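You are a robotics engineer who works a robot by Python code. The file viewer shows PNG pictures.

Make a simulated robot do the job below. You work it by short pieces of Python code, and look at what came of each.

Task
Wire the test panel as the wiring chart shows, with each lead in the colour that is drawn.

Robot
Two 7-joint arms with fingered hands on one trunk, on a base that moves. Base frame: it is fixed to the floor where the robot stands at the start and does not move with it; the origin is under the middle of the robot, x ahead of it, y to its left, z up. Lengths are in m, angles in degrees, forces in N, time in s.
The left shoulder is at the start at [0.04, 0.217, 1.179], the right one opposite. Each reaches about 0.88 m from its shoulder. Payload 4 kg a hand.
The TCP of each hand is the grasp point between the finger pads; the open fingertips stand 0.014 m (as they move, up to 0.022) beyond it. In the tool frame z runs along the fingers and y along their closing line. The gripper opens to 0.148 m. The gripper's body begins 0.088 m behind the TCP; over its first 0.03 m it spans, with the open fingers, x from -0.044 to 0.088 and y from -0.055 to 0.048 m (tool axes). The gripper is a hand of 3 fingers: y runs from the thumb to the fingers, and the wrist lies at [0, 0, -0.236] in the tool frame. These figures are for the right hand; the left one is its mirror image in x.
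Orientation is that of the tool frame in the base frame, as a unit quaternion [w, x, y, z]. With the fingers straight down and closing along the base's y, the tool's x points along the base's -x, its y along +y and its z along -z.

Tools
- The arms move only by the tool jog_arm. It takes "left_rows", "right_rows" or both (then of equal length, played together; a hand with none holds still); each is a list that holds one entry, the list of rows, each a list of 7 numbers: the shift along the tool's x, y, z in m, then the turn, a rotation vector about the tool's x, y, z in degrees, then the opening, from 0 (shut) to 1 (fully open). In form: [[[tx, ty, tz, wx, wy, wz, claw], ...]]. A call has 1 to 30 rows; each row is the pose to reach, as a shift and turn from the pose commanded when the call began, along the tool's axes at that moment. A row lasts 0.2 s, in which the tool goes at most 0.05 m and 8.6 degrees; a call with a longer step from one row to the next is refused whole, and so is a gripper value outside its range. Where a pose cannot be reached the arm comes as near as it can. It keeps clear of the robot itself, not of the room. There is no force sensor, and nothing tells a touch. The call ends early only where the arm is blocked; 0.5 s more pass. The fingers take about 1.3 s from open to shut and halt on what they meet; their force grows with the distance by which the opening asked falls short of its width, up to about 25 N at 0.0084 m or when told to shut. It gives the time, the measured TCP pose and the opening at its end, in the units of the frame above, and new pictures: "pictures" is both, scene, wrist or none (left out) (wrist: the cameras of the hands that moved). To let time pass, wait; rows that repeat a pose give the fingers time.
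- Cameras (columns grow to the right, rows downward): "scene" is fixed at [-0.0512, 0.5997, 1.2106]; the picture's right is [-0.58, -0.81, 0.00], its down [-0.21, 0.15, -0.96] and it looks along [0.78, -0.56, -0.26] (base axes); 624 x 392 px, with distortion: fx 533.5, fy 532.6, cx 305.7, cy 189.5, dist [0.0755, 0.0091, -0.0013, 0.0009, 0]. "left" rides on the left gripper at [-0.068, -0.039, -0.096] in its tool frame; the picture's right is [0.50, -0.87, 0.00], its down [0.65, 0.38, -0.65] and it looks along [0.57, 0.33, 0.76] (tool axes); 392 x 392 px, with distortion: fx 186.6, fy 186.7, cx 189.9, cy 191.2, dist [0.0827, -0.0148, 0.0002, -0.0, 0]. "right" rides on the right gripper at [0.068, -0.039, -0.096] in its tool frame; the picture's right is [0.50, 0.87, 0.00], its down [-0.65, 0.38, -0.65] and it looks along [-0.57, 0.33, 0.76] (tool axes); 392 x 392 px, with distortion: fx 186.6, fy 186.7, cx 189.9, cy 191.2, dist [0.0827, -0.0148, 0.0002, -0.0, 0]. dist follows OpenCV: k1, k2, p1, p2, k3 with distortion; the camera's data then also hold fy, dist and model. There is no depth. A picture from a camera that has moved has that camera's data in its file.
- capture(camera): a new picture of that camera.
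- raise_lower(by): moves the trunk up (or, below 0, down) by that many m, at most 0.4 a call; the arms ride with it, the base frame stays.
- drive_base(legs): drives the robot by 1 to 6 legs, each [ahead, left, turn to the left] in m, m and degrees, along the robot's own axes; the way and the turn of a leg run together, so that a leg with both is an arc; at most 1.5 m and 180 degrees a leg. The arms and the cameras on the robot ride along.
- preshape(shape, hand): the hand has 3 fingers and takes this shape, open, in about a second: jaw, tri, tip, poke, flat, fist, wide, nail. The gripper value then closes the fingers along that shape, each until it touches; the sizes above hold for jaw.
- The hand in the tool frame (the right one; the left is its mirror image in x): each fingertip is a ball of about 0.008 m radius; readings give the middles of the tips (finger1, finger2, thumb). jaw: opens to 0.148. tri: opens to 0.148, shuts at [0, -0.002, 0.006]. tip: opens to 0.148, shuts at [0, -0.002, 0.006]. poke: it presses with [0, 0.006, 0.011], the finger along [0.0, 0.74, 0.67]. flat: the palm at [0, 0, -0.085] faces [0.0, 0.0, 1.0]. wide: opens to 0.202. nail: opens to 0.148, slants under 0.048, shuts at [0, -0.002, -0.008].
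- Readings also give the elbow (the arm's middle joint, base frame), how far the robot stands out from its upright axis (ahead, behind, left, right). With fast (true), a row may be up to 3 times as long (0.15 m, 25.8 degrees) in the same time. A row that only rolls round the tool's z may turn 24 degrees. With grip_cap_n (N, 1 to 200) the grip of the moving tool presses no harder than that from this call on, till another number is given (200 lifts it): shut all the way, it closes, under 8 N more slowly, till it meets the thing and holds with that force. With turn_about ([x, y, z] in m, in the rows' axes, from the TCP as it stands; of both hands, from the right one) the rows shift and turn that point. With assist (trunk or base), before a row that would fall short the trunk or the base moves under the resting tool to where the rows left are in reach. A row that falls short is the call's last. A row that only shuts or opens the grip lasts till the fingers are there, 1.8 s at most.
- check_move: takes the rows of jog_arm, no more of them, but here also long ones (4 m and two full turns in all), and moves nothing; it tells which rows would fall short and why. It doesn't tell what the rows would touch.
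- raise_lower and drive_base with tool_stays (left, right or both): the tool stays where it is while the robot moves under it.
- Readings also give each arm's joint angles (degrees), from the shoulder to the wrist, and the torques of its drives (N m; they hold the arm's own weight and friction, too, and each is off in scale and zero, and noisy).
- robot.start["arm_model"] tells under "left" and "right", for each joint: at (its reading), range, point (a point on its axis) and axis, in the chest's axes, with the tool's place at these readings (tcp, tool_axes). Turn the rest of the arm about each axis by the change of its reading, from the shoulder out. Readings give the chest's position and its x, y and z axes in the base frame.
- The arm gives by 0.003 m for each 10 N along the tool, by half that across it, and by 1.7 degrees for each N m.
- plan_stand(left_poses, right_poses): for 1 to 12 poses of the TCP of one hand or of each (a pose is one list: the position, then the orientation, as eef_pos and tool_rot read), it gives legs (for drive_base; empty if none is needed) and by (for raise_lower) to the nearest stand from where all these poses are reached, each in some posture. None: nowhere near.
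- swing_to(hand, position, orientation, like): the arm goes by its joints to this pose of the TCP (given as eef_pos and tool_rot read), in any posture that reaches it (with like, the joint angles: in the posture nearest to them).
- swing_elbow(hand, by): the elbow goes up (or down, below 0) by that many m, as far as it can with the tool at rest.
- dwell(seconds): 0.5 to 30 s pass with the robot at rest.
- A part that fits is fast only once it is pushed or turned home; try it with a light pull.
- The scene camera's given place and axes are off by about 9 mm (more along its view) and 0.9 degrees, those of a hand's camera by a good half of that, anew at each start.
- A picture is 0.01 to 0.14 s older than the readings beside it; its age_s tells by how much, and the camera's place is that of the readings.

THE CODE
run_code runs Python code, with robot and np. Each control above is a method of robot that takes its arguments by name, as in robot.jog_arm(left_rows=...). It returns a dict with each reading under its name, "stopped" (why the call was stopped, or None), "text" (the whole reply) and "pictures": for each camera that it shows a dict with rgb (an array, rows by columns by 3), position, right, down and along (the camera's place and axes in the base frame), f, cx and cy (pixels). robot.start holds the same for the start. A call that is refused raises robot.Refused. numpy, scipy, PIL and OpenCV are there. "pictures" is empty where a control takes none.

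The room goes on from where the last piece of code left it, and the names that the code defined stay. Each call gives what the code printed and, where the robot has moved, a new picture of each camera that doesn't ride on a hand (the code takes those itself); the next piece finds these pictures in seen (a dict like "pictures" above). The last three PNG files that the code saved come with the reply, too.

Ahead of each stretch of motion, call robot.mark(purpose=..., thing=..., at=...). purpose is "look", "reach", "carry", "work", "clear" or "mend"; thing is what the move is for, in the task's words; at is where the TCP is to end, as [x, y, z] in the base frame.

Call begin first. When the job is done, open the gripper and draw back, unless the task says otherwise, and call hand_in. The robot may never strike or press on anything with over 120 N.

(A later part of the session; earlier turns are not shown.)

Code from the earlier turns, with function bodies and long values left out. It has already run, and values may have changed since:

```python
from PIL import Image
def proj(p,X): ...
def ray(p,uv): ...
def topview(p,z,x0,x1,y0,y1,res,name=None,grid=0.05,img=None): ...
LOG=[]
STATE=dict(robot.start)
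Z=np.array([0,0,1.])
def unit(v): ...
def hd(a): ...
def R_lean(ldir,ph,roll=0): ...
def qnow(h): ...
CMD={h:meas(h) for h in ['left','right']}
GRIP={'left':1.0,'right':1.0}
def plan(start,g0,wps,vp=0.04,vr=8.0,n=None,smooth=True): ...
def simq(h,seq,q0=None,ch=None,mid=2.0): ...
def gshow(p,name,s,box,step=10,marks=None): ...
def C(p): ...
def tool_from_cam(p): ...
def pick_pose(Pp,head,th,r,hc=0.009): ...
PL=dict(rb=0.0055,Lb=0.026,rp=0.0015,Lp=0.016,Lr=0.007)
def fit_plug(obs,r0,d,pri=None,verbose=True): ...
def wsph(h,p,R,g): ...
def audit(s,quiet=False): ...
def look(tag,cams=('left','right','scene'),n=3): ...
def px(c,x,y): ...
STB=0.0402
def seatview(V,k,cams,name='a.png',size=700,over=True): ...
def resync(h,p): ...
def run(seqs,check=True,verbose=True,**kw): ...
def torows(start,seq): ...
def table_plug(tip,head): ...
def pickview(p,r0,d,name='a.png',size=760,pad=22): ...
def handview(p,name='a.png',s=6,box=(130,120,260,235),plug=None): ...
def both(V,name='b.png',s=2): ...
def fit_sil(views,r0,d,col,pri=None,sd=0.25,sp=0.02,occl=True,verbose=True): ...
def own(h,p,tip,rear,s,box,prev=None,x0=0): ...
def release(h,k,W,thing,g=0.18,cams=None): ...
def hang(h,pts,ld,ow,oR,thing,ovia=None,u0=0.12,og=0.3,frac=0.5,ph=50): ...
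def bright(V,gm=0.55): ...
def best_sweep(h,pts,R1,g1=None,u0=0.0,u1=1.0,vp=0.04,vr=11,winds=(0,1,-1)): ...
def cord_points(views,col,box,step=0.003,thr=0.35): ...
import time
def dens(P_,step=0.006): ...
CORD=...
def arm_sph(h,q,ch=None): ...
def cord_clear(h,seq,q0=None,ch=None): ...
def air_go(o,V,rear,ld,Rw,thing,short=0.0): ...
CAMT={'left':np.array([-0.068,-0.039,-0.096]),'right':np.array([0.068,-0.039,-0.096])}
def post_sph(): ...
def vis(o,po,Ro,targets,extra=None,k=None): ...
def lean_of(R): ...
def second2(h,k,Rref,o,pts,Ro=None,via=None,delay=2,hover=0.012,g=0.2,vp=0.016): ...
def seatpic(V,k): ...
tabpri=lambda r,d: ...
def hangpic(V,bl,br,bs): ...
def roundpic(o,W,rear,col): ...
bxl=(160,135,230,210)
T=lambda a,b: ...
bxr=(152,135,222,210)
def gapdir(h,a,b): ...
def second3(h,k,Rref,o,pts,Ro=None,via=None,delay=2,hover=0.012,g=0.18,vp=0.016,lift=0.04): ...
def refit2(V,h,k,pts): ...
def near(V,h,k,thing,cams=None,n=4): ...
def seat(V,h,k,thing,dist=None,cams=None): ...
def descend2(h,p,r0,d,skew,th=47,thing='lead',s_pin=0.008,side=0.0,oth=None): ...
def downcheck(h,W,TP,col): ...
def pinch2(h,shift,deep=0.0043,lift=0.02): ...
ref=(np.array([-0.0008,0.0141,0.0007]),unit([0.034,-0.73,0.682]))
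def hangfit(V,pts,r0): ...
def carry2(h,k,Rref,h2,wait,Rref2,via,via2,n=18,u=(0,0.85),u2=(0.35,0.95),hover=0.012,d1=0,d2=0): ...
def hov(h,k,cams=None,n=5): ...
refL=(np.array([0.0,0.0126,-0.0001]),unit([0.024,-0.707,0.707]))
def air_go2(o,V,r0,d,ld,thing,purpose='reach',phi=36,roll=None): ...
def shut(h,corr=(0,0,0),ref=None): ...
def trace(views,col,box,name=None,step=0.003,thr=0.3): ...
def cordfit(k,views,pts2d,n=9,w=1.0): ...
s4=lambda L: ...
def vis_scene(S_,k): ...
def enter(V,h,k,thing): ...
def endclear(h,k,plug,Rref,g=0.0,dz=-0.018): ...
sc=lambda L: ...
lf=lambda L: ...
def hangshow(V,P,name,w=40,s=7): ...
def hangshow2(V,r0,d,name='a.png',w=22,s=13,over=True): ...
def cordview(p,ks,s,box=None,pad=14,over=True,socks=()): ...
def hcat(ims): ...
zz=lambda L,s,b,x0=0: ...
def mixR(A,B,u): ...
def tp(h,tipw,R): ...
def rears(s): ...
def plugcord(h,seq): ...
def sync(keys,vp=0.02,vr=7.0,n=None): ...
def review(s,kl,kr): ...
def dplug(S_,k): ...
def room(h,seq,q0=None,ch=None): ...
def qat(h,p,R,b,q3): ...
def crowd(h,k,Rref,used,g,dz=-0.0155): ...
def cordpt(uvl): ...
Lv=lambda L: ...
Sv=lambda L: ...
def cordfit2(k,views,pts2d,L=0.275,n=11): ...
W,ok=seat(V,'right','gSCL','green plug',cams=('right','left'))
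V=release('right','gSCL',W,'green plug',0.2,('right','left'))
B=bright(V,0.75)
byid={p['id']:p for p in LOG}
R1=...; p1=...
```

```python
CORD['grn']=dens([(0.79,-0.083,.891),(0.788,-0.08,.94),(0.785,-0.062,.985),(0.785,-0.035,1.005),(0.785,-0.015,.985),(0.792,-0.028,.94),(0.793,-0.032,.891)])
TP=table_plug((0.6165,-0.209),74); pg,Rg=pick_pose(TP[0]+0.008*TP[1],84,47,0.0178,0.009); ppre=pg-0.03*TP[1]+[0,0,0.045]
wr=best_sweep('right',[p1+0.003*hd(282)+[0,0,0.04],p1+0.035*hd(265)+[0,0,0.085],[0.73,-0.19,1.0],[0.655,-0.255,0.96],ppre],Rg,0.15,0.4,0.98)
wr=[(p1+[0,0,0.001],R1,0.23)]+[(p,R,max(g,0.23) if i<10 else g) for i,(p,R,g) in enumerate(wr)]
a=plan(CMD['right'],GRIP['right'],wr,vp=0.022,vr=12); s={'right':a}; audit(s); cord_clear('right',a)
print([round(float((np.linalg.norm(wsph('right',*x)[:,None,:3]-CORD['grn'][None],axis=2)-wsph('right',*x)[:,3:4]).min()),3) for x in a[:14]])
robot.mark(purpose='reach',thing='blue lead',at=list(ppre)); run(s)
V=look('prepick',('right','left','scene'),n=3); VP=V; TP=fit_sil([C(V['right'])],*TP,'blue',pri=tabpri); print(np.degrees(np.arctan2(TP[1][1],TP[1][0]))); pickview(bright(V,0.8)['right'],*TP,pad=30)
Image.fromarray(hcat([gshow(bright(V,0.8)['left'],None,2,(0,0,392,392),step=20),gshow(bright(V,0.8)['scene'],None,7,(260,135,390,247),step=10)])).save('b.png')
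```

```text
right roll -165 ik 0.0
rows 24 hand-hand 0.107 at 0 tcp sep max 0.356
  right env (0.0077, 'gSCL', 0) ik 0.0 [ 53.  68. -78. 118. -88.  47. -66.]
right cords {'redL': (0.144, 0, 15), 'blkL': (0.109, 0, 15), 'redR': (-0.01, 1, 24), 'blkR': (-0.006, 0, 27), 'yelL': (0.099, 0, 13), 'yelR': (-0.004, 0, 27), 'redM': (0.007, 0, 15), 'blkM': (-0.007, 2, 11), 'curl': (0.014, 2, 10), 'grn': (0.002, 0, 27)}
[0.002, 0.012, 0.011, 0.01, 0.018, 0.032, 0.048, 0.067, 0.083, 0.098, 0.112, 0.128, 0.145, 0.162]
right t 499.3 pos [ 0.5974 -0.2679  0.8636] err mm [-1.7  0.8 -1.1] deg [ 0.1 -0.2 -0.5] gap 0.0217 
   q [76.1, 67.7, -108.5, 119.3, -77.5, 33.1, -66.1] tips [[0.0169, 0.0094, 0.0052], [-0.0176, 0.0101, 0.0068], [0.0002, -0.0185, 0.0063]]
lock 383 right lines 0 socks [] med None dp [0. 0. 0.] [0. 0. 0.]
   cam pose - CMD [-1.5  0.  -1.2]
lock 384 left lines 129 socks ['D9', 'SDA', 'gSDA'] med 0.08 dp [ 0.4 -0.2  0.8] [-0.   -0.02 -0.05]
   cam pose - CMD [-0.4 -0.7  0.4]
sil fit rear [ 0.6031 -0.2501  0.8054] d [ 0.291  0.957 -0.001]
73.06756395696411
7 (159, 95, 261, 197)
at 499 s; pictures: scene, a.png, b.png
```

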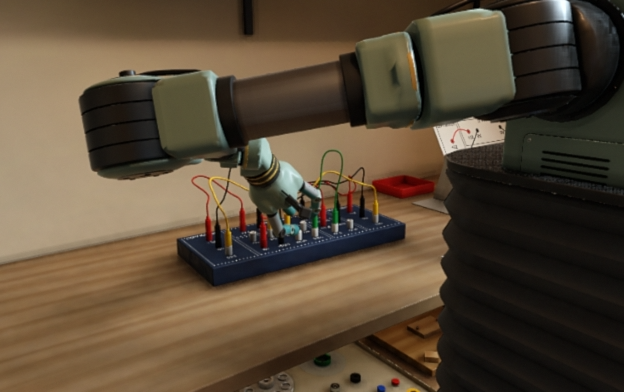

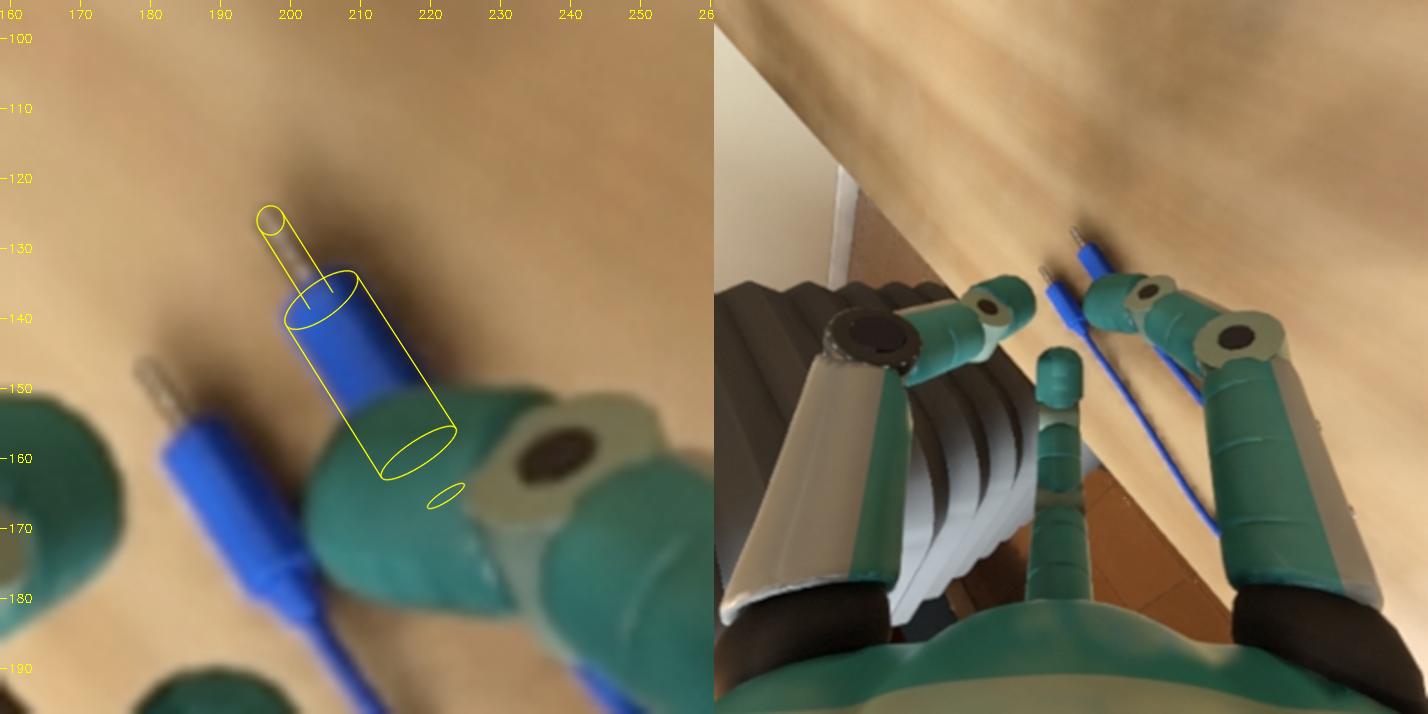

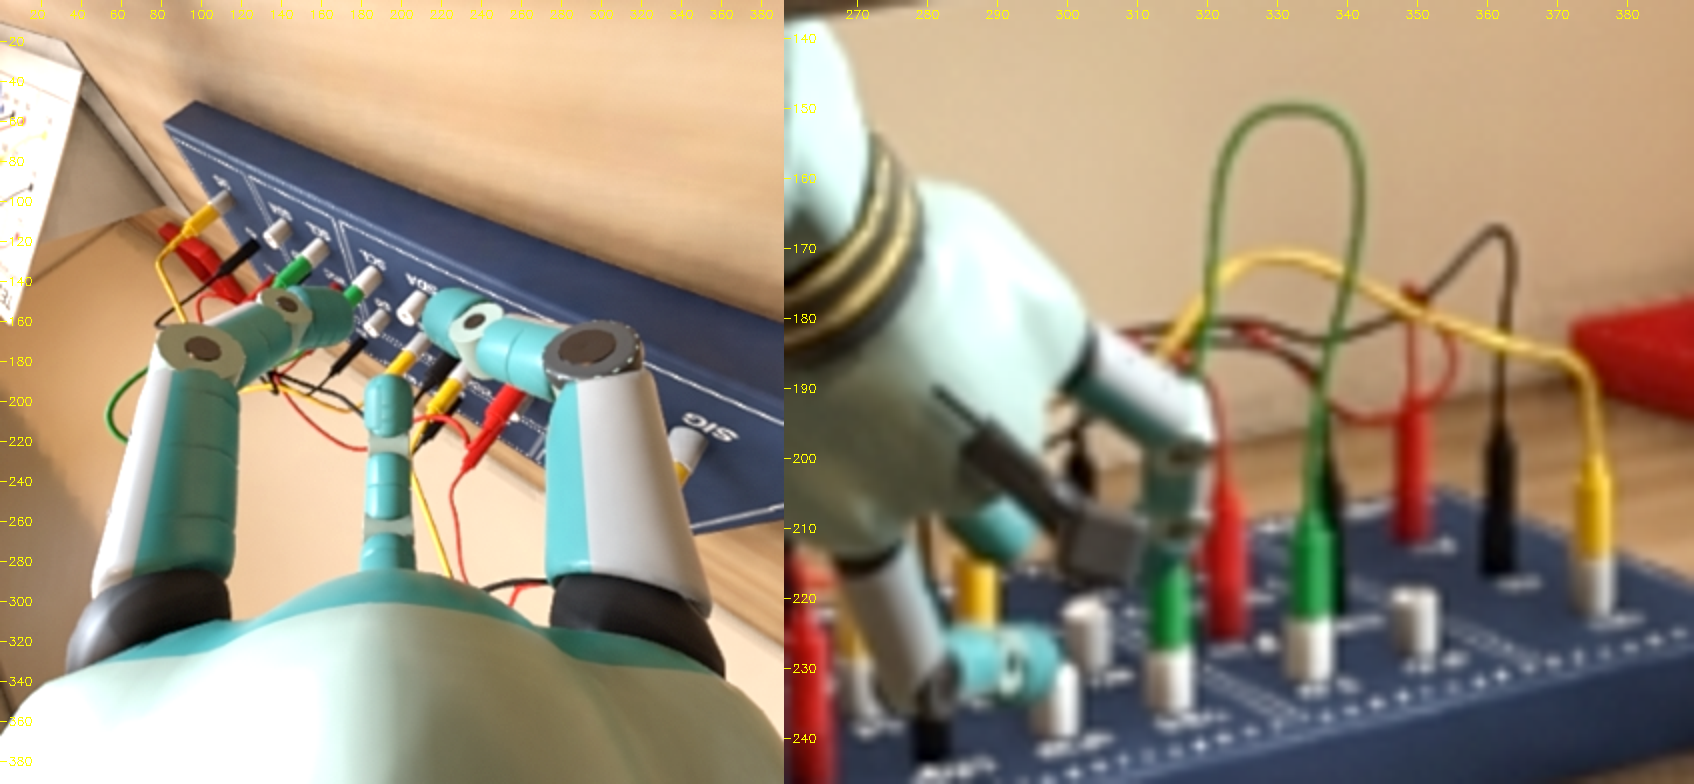

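```python
W=descend2('right',V['right'],TP[0],TP[1],9,thing='blue lead'); sh=downcheck('right',W,TP,'blue'); print(sh)
```

```text
lock 386 right lines 0 socks [] med None dp [0. 0. 0.] [0. 0. 0.]
   cam pose - CMD [-0.3 -0.8  0.8]
plug rear in tool (by pose) [-1.  17.2  3.7] [[0.0159, 0.0097, 0.0058], [-0.015, 0.0077, 0.0064], [-0.0001, -0.0179, 0.0057]]
pinch along 7.1 lateral -0.8 height 9.8 mm
[-0.0003  0.0007 -0.0008]
at 501 s; pictures: scene, a.png
```

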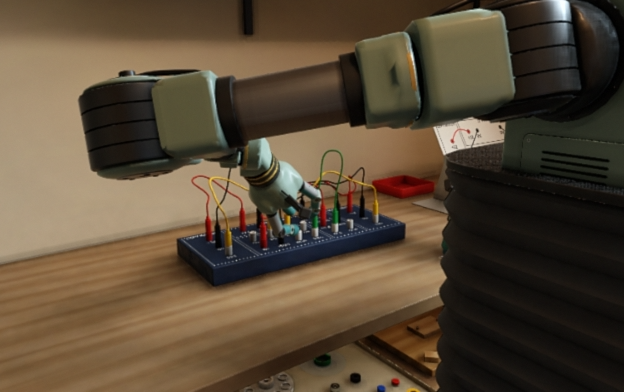

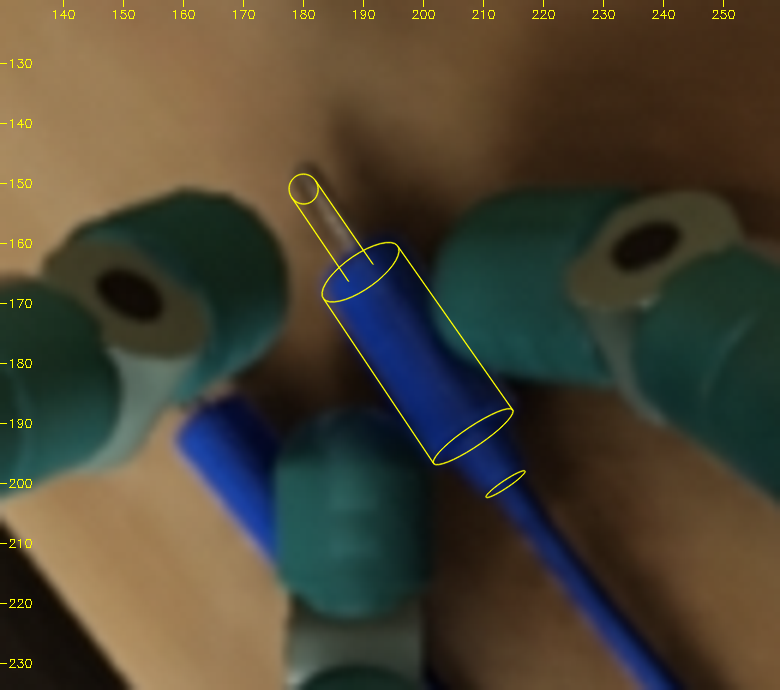

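```python
pa=pinch2('right',sh); handview(bright({'right':pa},0.7)['right'],'a.png',10,bxr,ref)
```

```text
[[0.0103, 0.0019, 0.003], [-0.0102, 0.0005, 0.0035], [-0.0006, -0.0048, 0.0022]] 0.0121 [13.37, 1.85, 5.11, 2.49, 0.03, -0.21, 0.18]
at 503 s; pictures: scene, a.png
```

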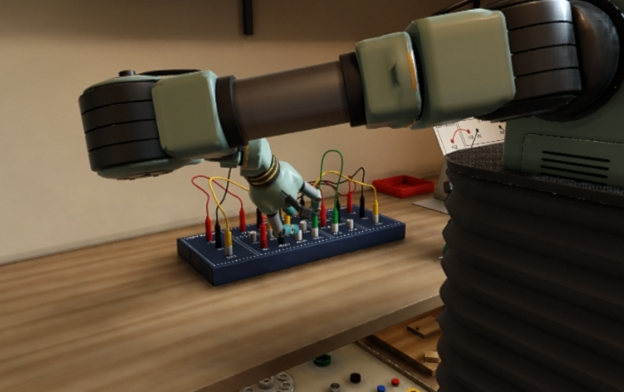

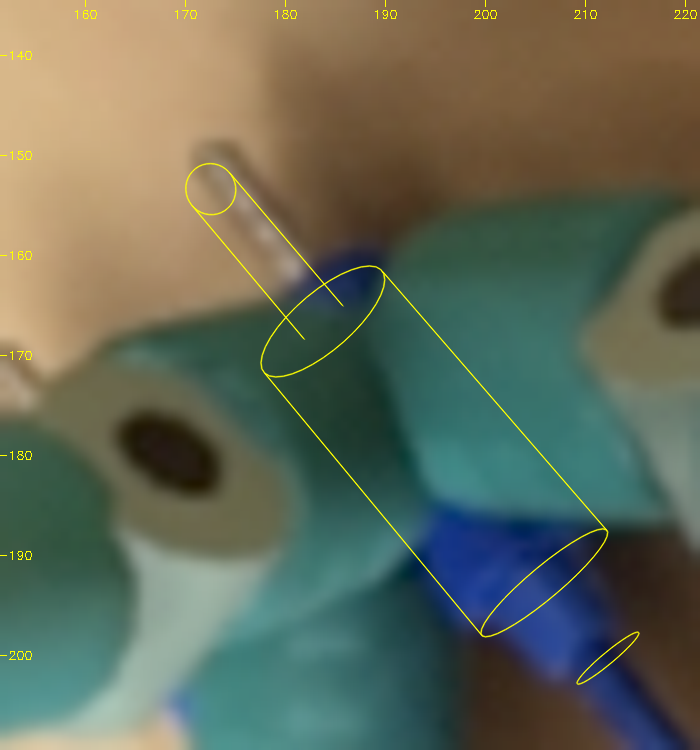

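```python
own('right',pa,(217,166),(533,573),10,bxr,prev=ref)
PH=np.array([0.690,-0.255,1.135]); ex=[PH+[dx,dy,dz] for dx,dy in ((-0.012,0.045),(-0.03,0.035)) for dz in (-0.2,-0.235)]
for w in ((0.665,-0.07,0.945),(0.65,-0.07,0.945),(0.64,-0.08,0.935),(0.65,-0.07,0.92),(0.63,-0.08,0.92)):
    R=R_lean(82,36,0); c=np.array(w)+R@CAMT['left']; S_=wsph('left',np.array(w),R,0.3)[:-2]; o=[]
    for T in ex:
        d_=T-c; L_=np.linalg.norm(d_); d_=d_/L_; u=np.clip((S_[:,:3]-c)@d_,0.01,L_); o.append(round(float((np.linalg.norm(c+u[:,None]*d_-S_[:,:3],axis=1)-S_[:,3]).min()),3))
    print(w,o)
print(proj(C(VP['scene']),np.array(ex)).round(0))
```

```text
rear [-0.8 13.3  1.3] d [ 0.067 -0.716  0.695] phi 46.0 tipball [  1.9 -15.4  29.3] sd 1.04 res [-0.1  0.1  0.2 -0.  -0.  -0.2  0.7  0.3  0.3 -0.  -0.4  0.3]
(0.665, -0.07, 0.945) [0.003, -0.004, -0.004, -0.008]
(0.65, -0.07, 0.945) [0.009, 0.002, 0.001, -0.005]
(0.64, -0.08, 0.935) [0.013, 0.009, 0.006, 0.001]
(0.65, -0.07, 0.92) [0.008, 0.007, 0.001, -0.0]
(0.63, -0.08, 0.92) [0.012, 0.015, 0.009, 0.008]
[[417. 189.]
 [416. 205.]
 [427. 190.]
 [426. 206.]]
at 503 s; pictures: none, as the robot has not moved
```

```python
p0=CMD['right'][0]
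s=hang('right',[p0+[0,-0.004,0.04],p0+[0.005,-0.025,0.16],p0+[0.03,-0.03,0.27],PH],252,np.array([0.635,-0.075,0.925]),R_lean(82,36,0),'blue lead',ovia=[np.array([0.67,0.02,0.925])],u0=0.1)
for h in s: cord_clear(h,s[h])
run(s); time.sleep(3.3)
V=look('hang12',('left','right','scene'),n=1); time.sleep(0.7); V2=look('hang12',('left','right','scene'),n=2); print(STATE['right_fingertips'],STATE['right_finger_gap'])
both(bright(V2,0.8),'b.png'); Image.fromarray(hcat([gshow(V['scene'],None,7,(370,140,470,240)),gshow(V2['scene'],None,7,(370,140,470,240))])).save('a.png')
```

```text
right roll 187 ik 0.0
left roll 26 ik 0.0
rows 23 hand-hand 0.211 at 22 tcp sep max 0.371
  right env (0.0104, 'tab', 0) ik 0.0 [ 85.  62. -66. 114. -87.  72. 139.]
  left env (0.0478, 'GND', 0) ik 0.0 [  65.   36.  -72.  113. -115.   80.  130.]
right cords {'redL': (0.42, 3, 21), 'blkL': (0.385, 21, 9), 'redR': (0.184, 0, 31), 'blkR': (0.175, 0, 31), 'yelL': (0.355, 2, 21), 'yelR': (0.139, 0, 31), 'redM': (0.253, 0, 31), 'blkM': (0.222, 0, 31), 'curl': (0.244, 3, 21), 'grn': (0.225, 3, 21)}
left cords {'redL': (0.151, 0, 3), 'blkL': (0.104, 14, 6), 'redR': (0.131, 22, 4), 'blkR': (0.147, 22, 6), 'yelL': (0.083, 14, 3), 'yelR': (0.093, 22, 6), 'redM': (0.048, 14, 3), 'blkM': (0.048, 0, 2), 'curl': (0.087, 19, 3), 'grn': (0.073, 18, 6)}
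right t 508.5 pos [ 0.691 -0.254  1.135] err mm [1. 1. 0.] deg [ 0.6 -0.2  0.3] gap 0.0117 
   q [120.0, 63.2, -111.2, 115.4, -64.4, 51.7, 133.1] tips [[0.0103, 0.0019, 0.003], [-0.0103, 0.0022, 0.0038], [-0.0006, -0.0048, 0.0022]]
left t 508.5 pos [ 0.635  -0.0755  0.924 ] err mm [ 0.  -0.5 -1. ] deg [ 0.3  0.1 -0.2] gap 0.0431 
   q [84.0, 37.4, -97.0, 114.4, -98.7, 57.5, 137.7] tips [[-0.0258, 0.0149, 0.006], [0.0262, 0.0156, 0.0057], [-0.0001, -0.03, 0.0062]]
lock 388 left lines 78 socks [] med 0.17 dp [-0.3 -0.5  0.6] [-0.08 -0.03 -0.01]
   cam pose - CMD [-0.4  0.6 -0.6]
lock 389 right lines 207 socks ['D3', 'SDA', 'gSDA'] med 0.19 dp [-0.4 -0.1  0.4] [ 0.03 -0.02 -0.03]
   cam pose - CMD [-0.1  0.  -0.9]
lock 391 left lines 80 socks [] med 0.17 dp [-0.3 -0.5  0.6] [-0.08 -0.03 -0.01]
   cam pose - CMD [-0.5  0.6 -0.6]
lock 392 right lines 207 socks ['D3', 'SDA', 'gSDA'] med 0.19 dp [-0.4 -0.1  0.4] [ 0.03 -0.01 -0.03]
   cam pose - CMD [-0.1  0.  -1. ]
[[0.0103, 0.0019, 0.003], [-0.0103, 0.0022, 0.0038], [-0.0006, -0.0048, 0.0022]] 0.0117
at 510 s; pictures: scene, b.png, a.png
```

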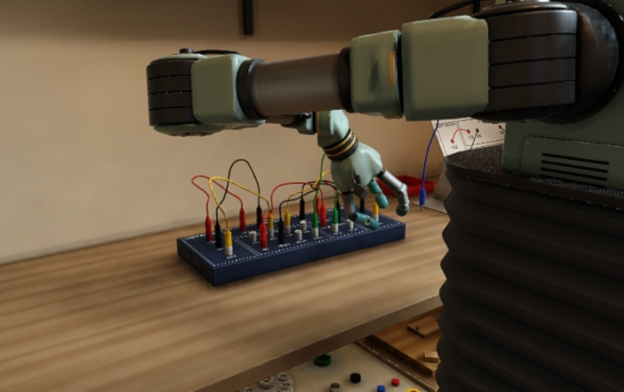

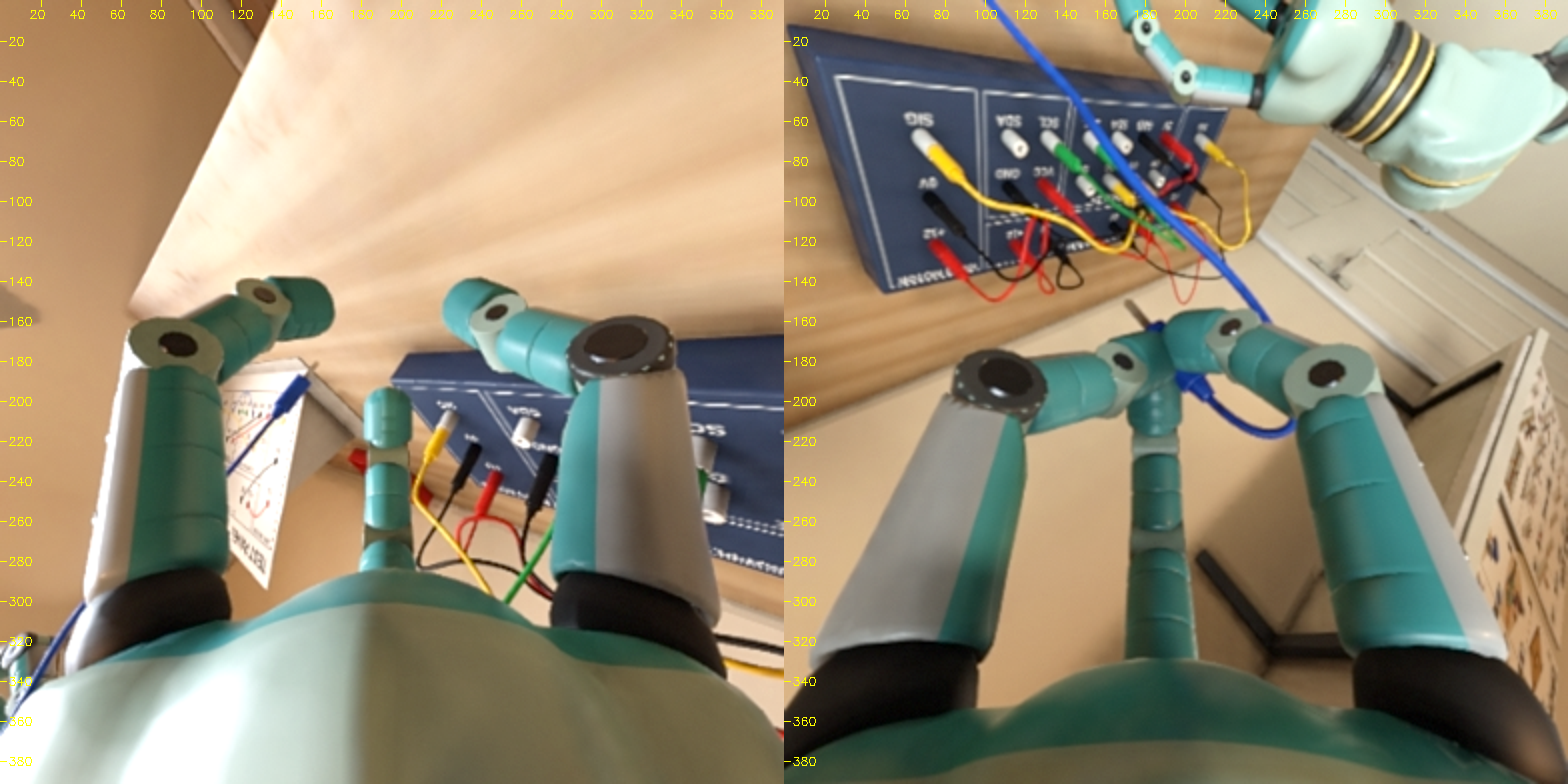

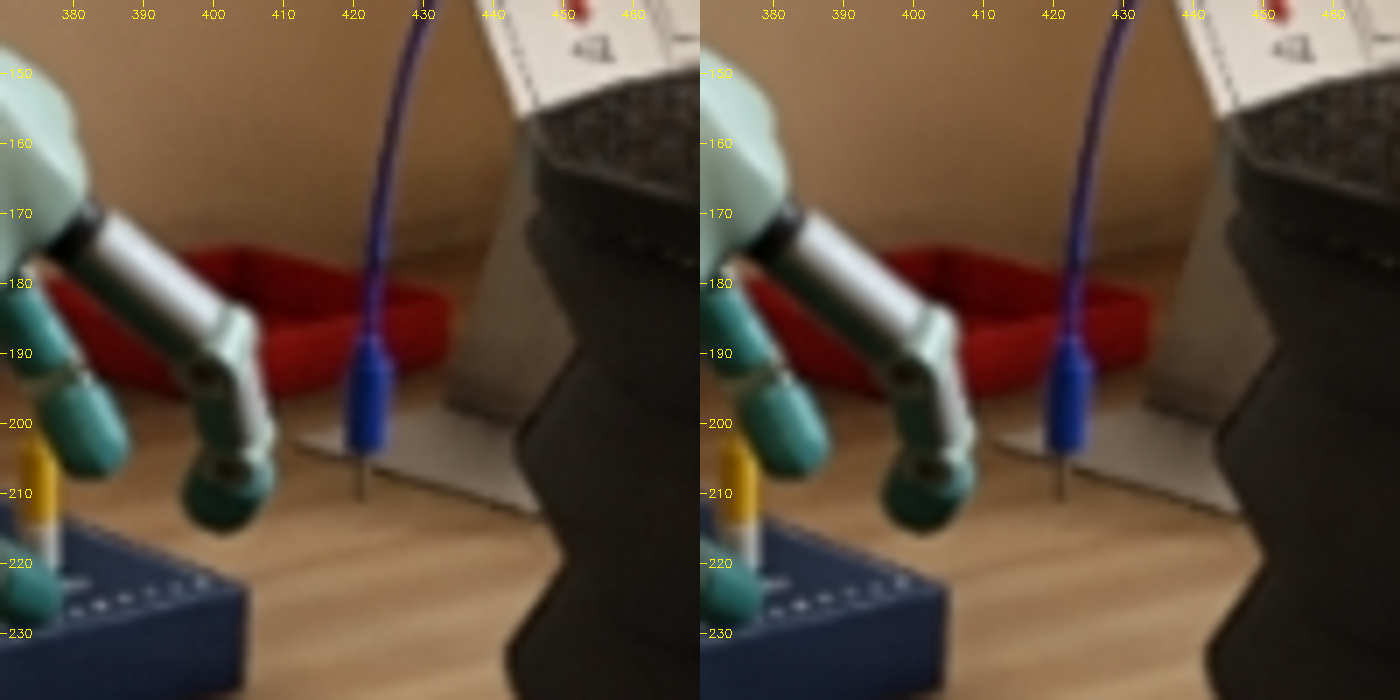

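```python
V=V2; VH=V
r0,d=hangfit(V,{'left':{'tip':(157,181.8),'front':(152.3,188.5),'rear':(141.5,200.5)},'scene':{'rear':(422.3,191.3),'front':(421.6,203.6),'tip':(421.3,210.3)}},PH+[-0.02,0.04,-0.2])
hangshow2({k:V[k] for k in ('left','scene')},r0,d,w=20,s=16)
```

```text
rear [ 658.1 -201.9  931.9] d [ 0.107 -0.204 -0.973] phi 166.7 tipball [ 662.4 -210.1  892.8] sd 1.83 res [ 1.5  0.4 -0.5 -0.1 -1.9  2.  -1.4  3.   0.4  1.1  1.3 -0.2]
at 510 s; pictures: a.png
```

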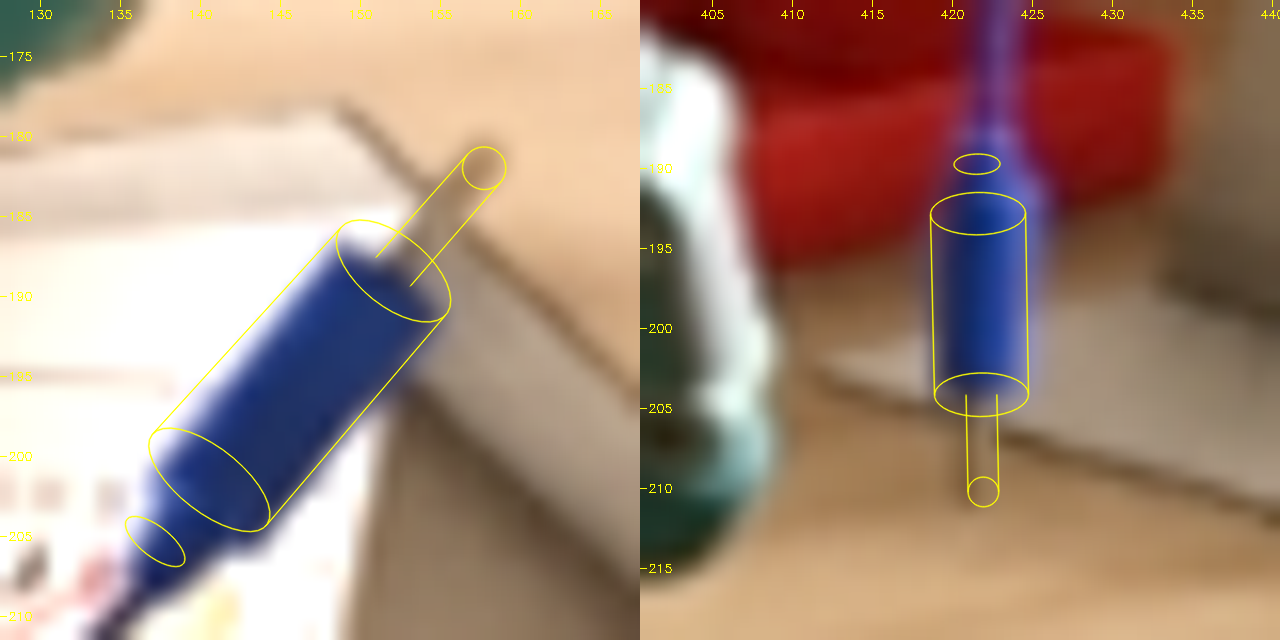

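```python
qs=C(V['scene']); ql=C(V['left']); qr=C(V['right'])
sp=np.array([(436,128),(430.5,140),(427.4,149.5),(425,162.4),(423.4,175.2),(422.7,186.6)])
def cordpt2(q,uvl):
    o=q['position']; dl=ray(q,np.array(uvl,float))[0]; ts=np.linspace(0.08,0.35,600); P_=o+ts[:,None]*dl; uv=proj(qs,P_)
    xs=np.interp(uv[:,1],sp[:,1],sp[:,0]); e=np.abs(uv[:,0]-xs)+100*((uv[:,1]<125)|(uv[:,1]>190)); i=e.argmin(); return P_[i].round(4),uv[i].round(1),e[i].round(2)
for u in ((102,1),(116,15.5),(130,31),(145,50)): print(u,cordpt2(qr,u))
r0,d=fit_plug([(ql,STB,np.array([157.6,181.8]),0.5),(ql,PL['Lb'],np.array([151.6,189.0]),0.7),(ql,0,np.array([141.2,201.8]),0.7),(ql,'axis',np.array([134,211.5]),0.7),(qs,0,np.array([422.5,191.3]),0.6),(qs,PL['Lb'],np.array([421.7,203.6]),0.5),(qs,STB,np.array([421.2,210.3]),0.6),(qr,'axis',np.array([102,1.0]),2.0)],r0,-Z,lambda r,d:d[:2]/0.06)
hangshow2({k:V[k] for k in ('left','scene')},r0,d,w=20,s=16)
```

```text
(102, 1) (array([ 0.6618, -0.2086,  0.9616]), array([423.2, 177.7]), np.float64(0.05))
(116, 15.5) (array([ 0.6616, -0.2106,  0.9842]), array([424.5, 166.6]), np.float64(0.03))
(130, 31) (array([ 0.6612, -0.2138,  1.0073]), array([426.3, 155.1]), np.float64(0.05))
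(145, 50) (array([ 0.6595, -0.2215,  1.036 ]), array([430.4, 140.5]), np.float64(0.02))
rear [ 661.8 -208.3  932.5] d [ 0.006 -0.022 -1.   ] phi 178.7 tipball [ 662.1 -209.2  892.3] sd 1.99 res [ 0.9 -0.4  0.7 -0.  -1.2  2.4  0.1 -0.2  0.6  0.5  0.6  0.9  0.4 -0.4  0.1 -0.4]
at 510 s; pictures: a.png
```

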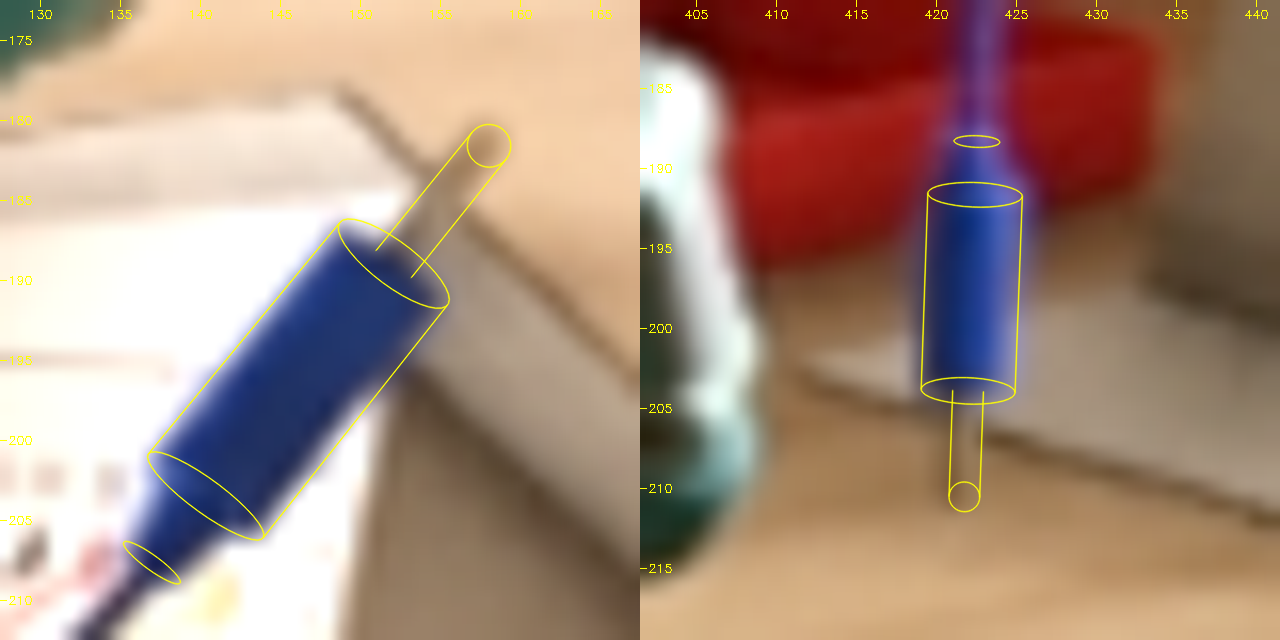

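```python
W,pr=air_go2('left',V,r0,d,86,'blue plug',roll=0)
```

```text
d in tool [ 0.   -0.58  0.81]
rows 10 hand-hand 0.105 at 9 tcp sep max 0.278
  left env (0.0895, 'Rsig', 7) ik 0.0 [  74.   17.  -84.  100. -115.   68.  147.]
lock 394 left lines 99 socks [] med 0.2 dp [ 0.4 -0.9 -0.3] [ 0.03  0.   -0.11]
   cam pose - CMD [ 1.3 -2.  -0.9]
(array([-0.0014,  0.0043, -0.0056]), array([-0.0028, -0.5803,  0.8144]))
at 513 s; pictures: scene, a.png
```

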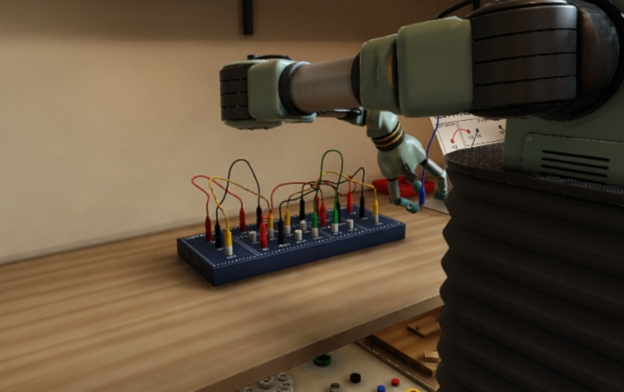

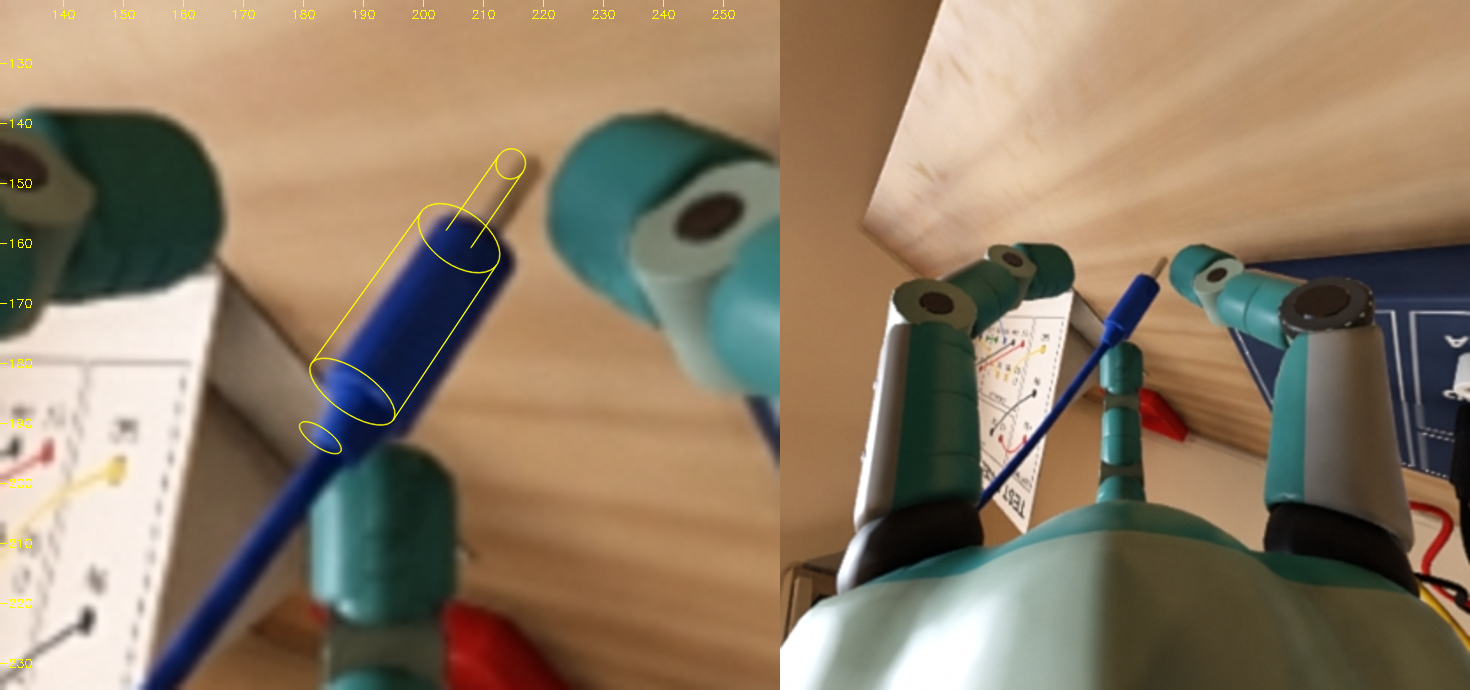

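```python
qw=C(W['left'])
r1,d1=fit_plug([(qw,STB,np.array(px('left',529,172)),0.4),(qw,0,np.array(px('left',366,402)),0.6),(ql,STB,np.array([157.6,181.8]),1.0),(ql,0,np.array([141.2,201.8]),1.0),(qs,0,np.array([422.5,191.3]),0.6),(qs,STB,np.array([421.2,210.3]),0.6)],r0,d,lambda r,d_:np.r_[d_[:2]/0.05,(r-r0)/0.003])
t,R=tool_from_cam(W['left']); corr=(r1+0.009*d1-R@[0,0,0.0035])-t; print(corr*1000)
V=shut('left',np.clip(corr,-0.004,0.004),(np.array([-0.0001,0.002,-0.0047]),unit([0,-0.27,0.96])))
```

```text
rear [ 663.  -207.1  932.7] d [ 0.015 -0.001 -1.   ] phi 179.1 tipball [ 663.7 -207.1  892.5] sd 1.35 res [-0.6 -0.4 -0.8 -0.7  1.9  0.5  0.1  2.4 -1.6  0.4 -1.3  0.3  0.3 -0.   0.4  0.4  0. ]
[0.0048 3.3922 0.9922]
lock 395 left lines 93 socks [] med 0.26 dp [ 0.7 -0.3  0.3] [-0.04  0.01 -0.01]
   cam pose - CMD [-1.2 -0.7  1.5]
lock 396 right lines 155 socks ['gSDA'] med 0.16 dp [-0.4  0.   0.2] [ 0.01 -0.02 -0.03]
   cam pose - CMD [ 0.  -0.1 -1.1]
[[-0.0158, 0.0104, 0.0074], [0.0152, 0.0077, 0.0061], [0.0002, -0.0065, 0.005]] 0.0081 [[0.0103, 0.0019, 0.003], [-0.0103, 0.0022, 0.0038], [-0.0006, -0.0048, 0.0022]] 0.0117
at 517 s; pictures: scene, a.png
```

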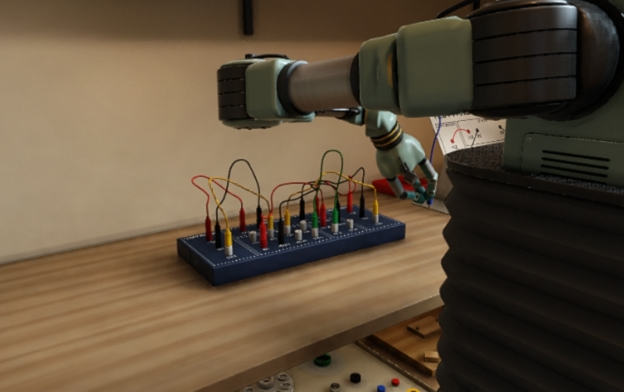

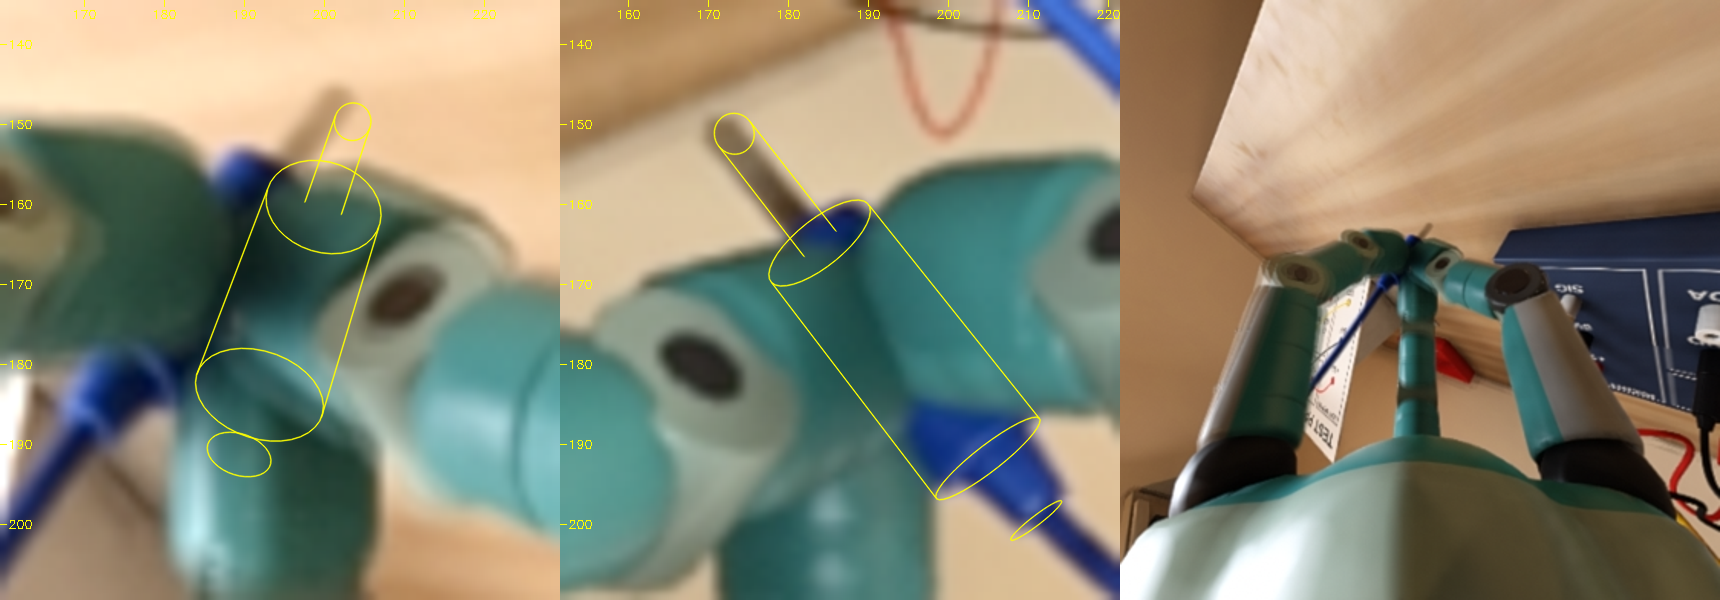

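```python
time.sleep(2.0)
V=look('airshut2',('left','right','scene'),n=3); print(STATE['left_fingertips'],STATE['left_finger_gap'],STATE['right_fingertips'],STATE['right_finger_gap'])
B=bright(V,0.75); Image.fromarray(hcat([handview(B['left'],None,10,bxl,refL),gshow(B['scene'],None,12,(395,165,455,225)),np.array(Image.fromarray(V['left']['rgb']).resize((600,600),Image.BICUBIC))])).save('a.png')
```

```text
lock 398 left lines 93 socks [] med 0.26 dp [ 0.8 -0.4  0.4] [-0.04  0.01 -0.01]
   cam pose - CMD [-1.1 -0.6  1.5]
lock 399 right lines 154 socks ['gSDA'] med 0.15 dp [-0.4  0.   0.2] [ 0.01 -0.02 -0.03]
   cam pose - CMD [ 0.  -0.1 -1.1]
[[-0.0158, 0.0104, 0.0074], [0.0152, 0.0077, 0.0061], [0.0002, -0.0065, 0.005]] 0.0081 [[0.0103, 0.0019, 0.003], [-0.0103, 0.0022, 0.0038], [-0.0006, -0.0048, 0.0022]] 0.0117
at 517 s; pictures: none, as the robot has not moved
```

```python
Image.fromarray(hcat([handview(B['left'],None,10,bxl,refL),gshow(B['scene'],None,12,(395,165,455,225))])).save('a.png'); both(B,'b.png')
```

```text
at 517 s; pictures: a.png, b.png
```

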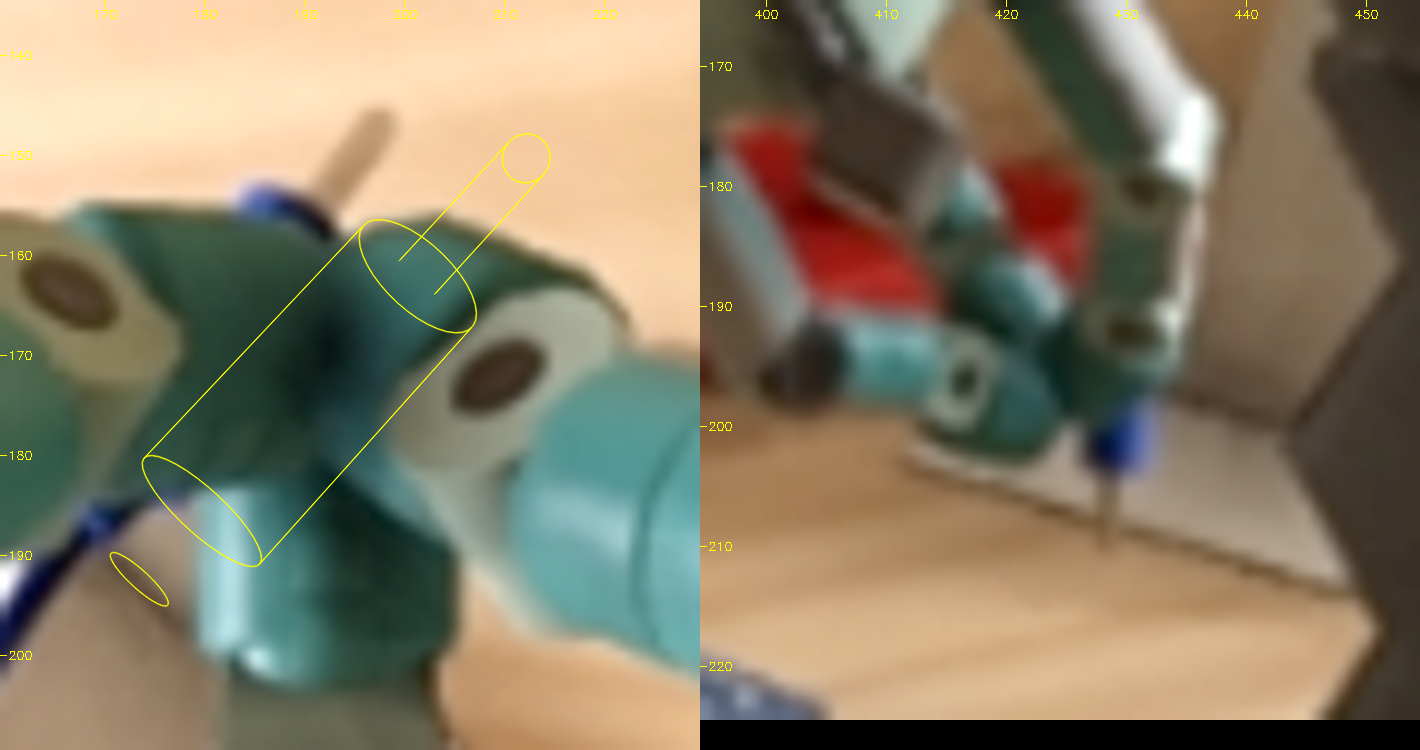

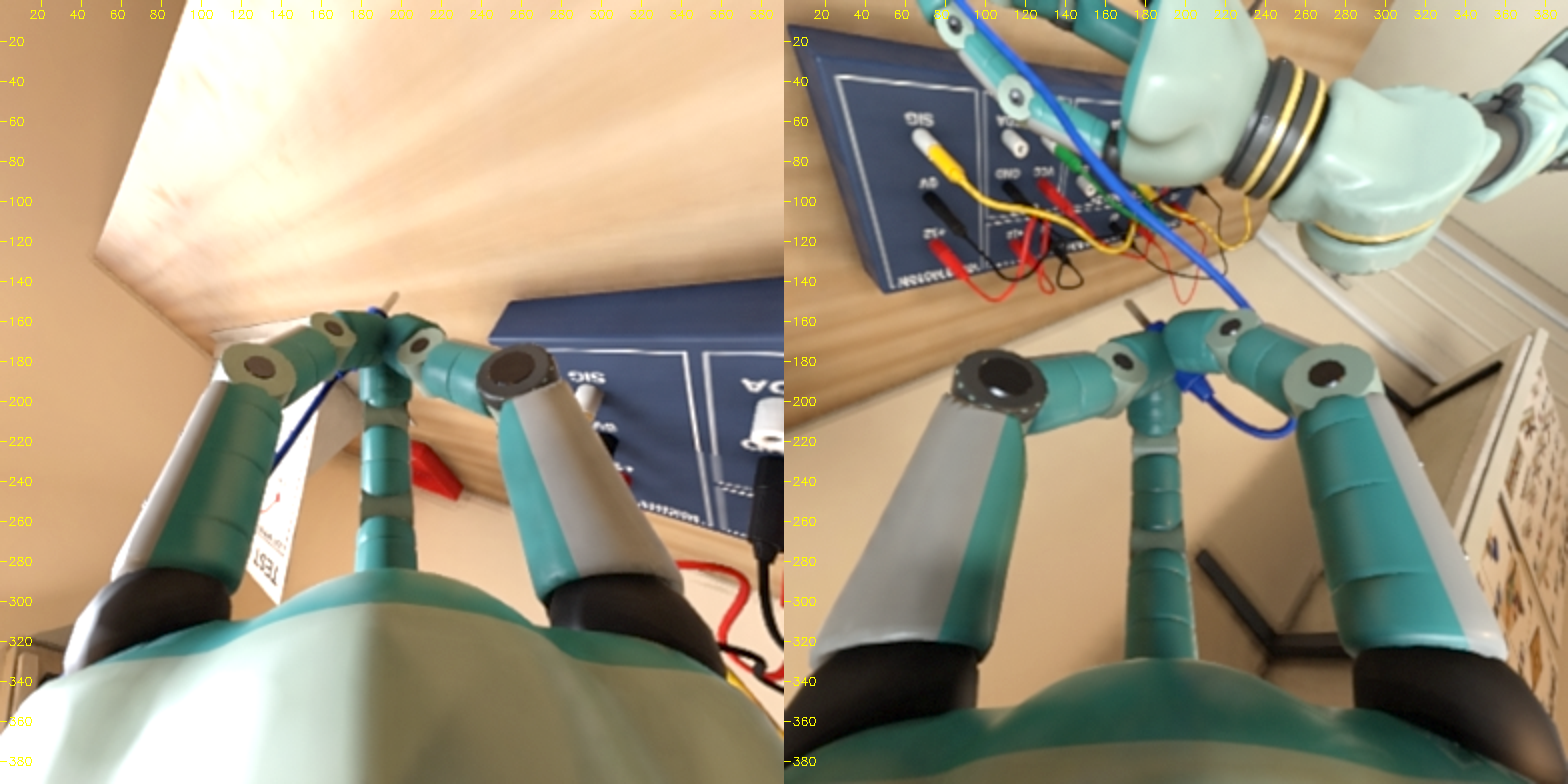

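```python
resync('left',V['left']); p0,R0=CMD['left']
robot.mark(purpose='mend',thing='blue plug',at=list(p0+[0,-0.004,0]))
run({'left':[(p0+[0,-0.001,0],R0,0.1),(p0+[0,-0.003,0],R0,0.2),(p0+[0,-0.004,0],R0,0.29)]},verbose=False); time.sleep(3.3)
W=look('round',('left','right','scene'),n=1); time.sleep(0.8); W2=look('round',('left','scene'),n=1); print(STATE['left_fingertips'])
t,R=tool_from_cam(W2['left']); pr=(R.T@(r1-t),R.T@d1); print(pr)
Image.fromarray(hcat([handview(W['left'],None,6,plug=pr),handview(W2['left'],None,6,plug=pr),gshow(bright(W2,0.75)['scene'],None,7,(395,165,455,225))])).save('a.png')
```

```text
lock 401 left lines 104 socks [] med 0.24 dp [ 0.6 -0.6 -0.4] [ 0.06 -0.01  0.03]
   cam pose - CMD [ 1.9 -0.1 -1.3]
lock 402 right lines 137 socks [] med 0.14 dp [-0.4  0.   0.3] [ 0.02 -0.02 -0.03]
   cam pose - CMD [ 0.  -0.1 -1.1]
lock 404 left lines 101 socks [] med 0.23 dp [ 0.6 -0.5 -0.5] [ 0.06 -0.01  0.02]
   cam pose - CMD [ 1.9 -0.1 -1.3]
[[-0.0259, 0.0139, 0.0067], [0.0247, 0.0147, 0.0055], [-0.0001, -0.0287, 0.0058]]
(array([ 0.0003,  0.0025, -0.0045]), array([ 0.0041, -0.5962,  0.8028]))
at 521 s; pictures: scene, a.png
```

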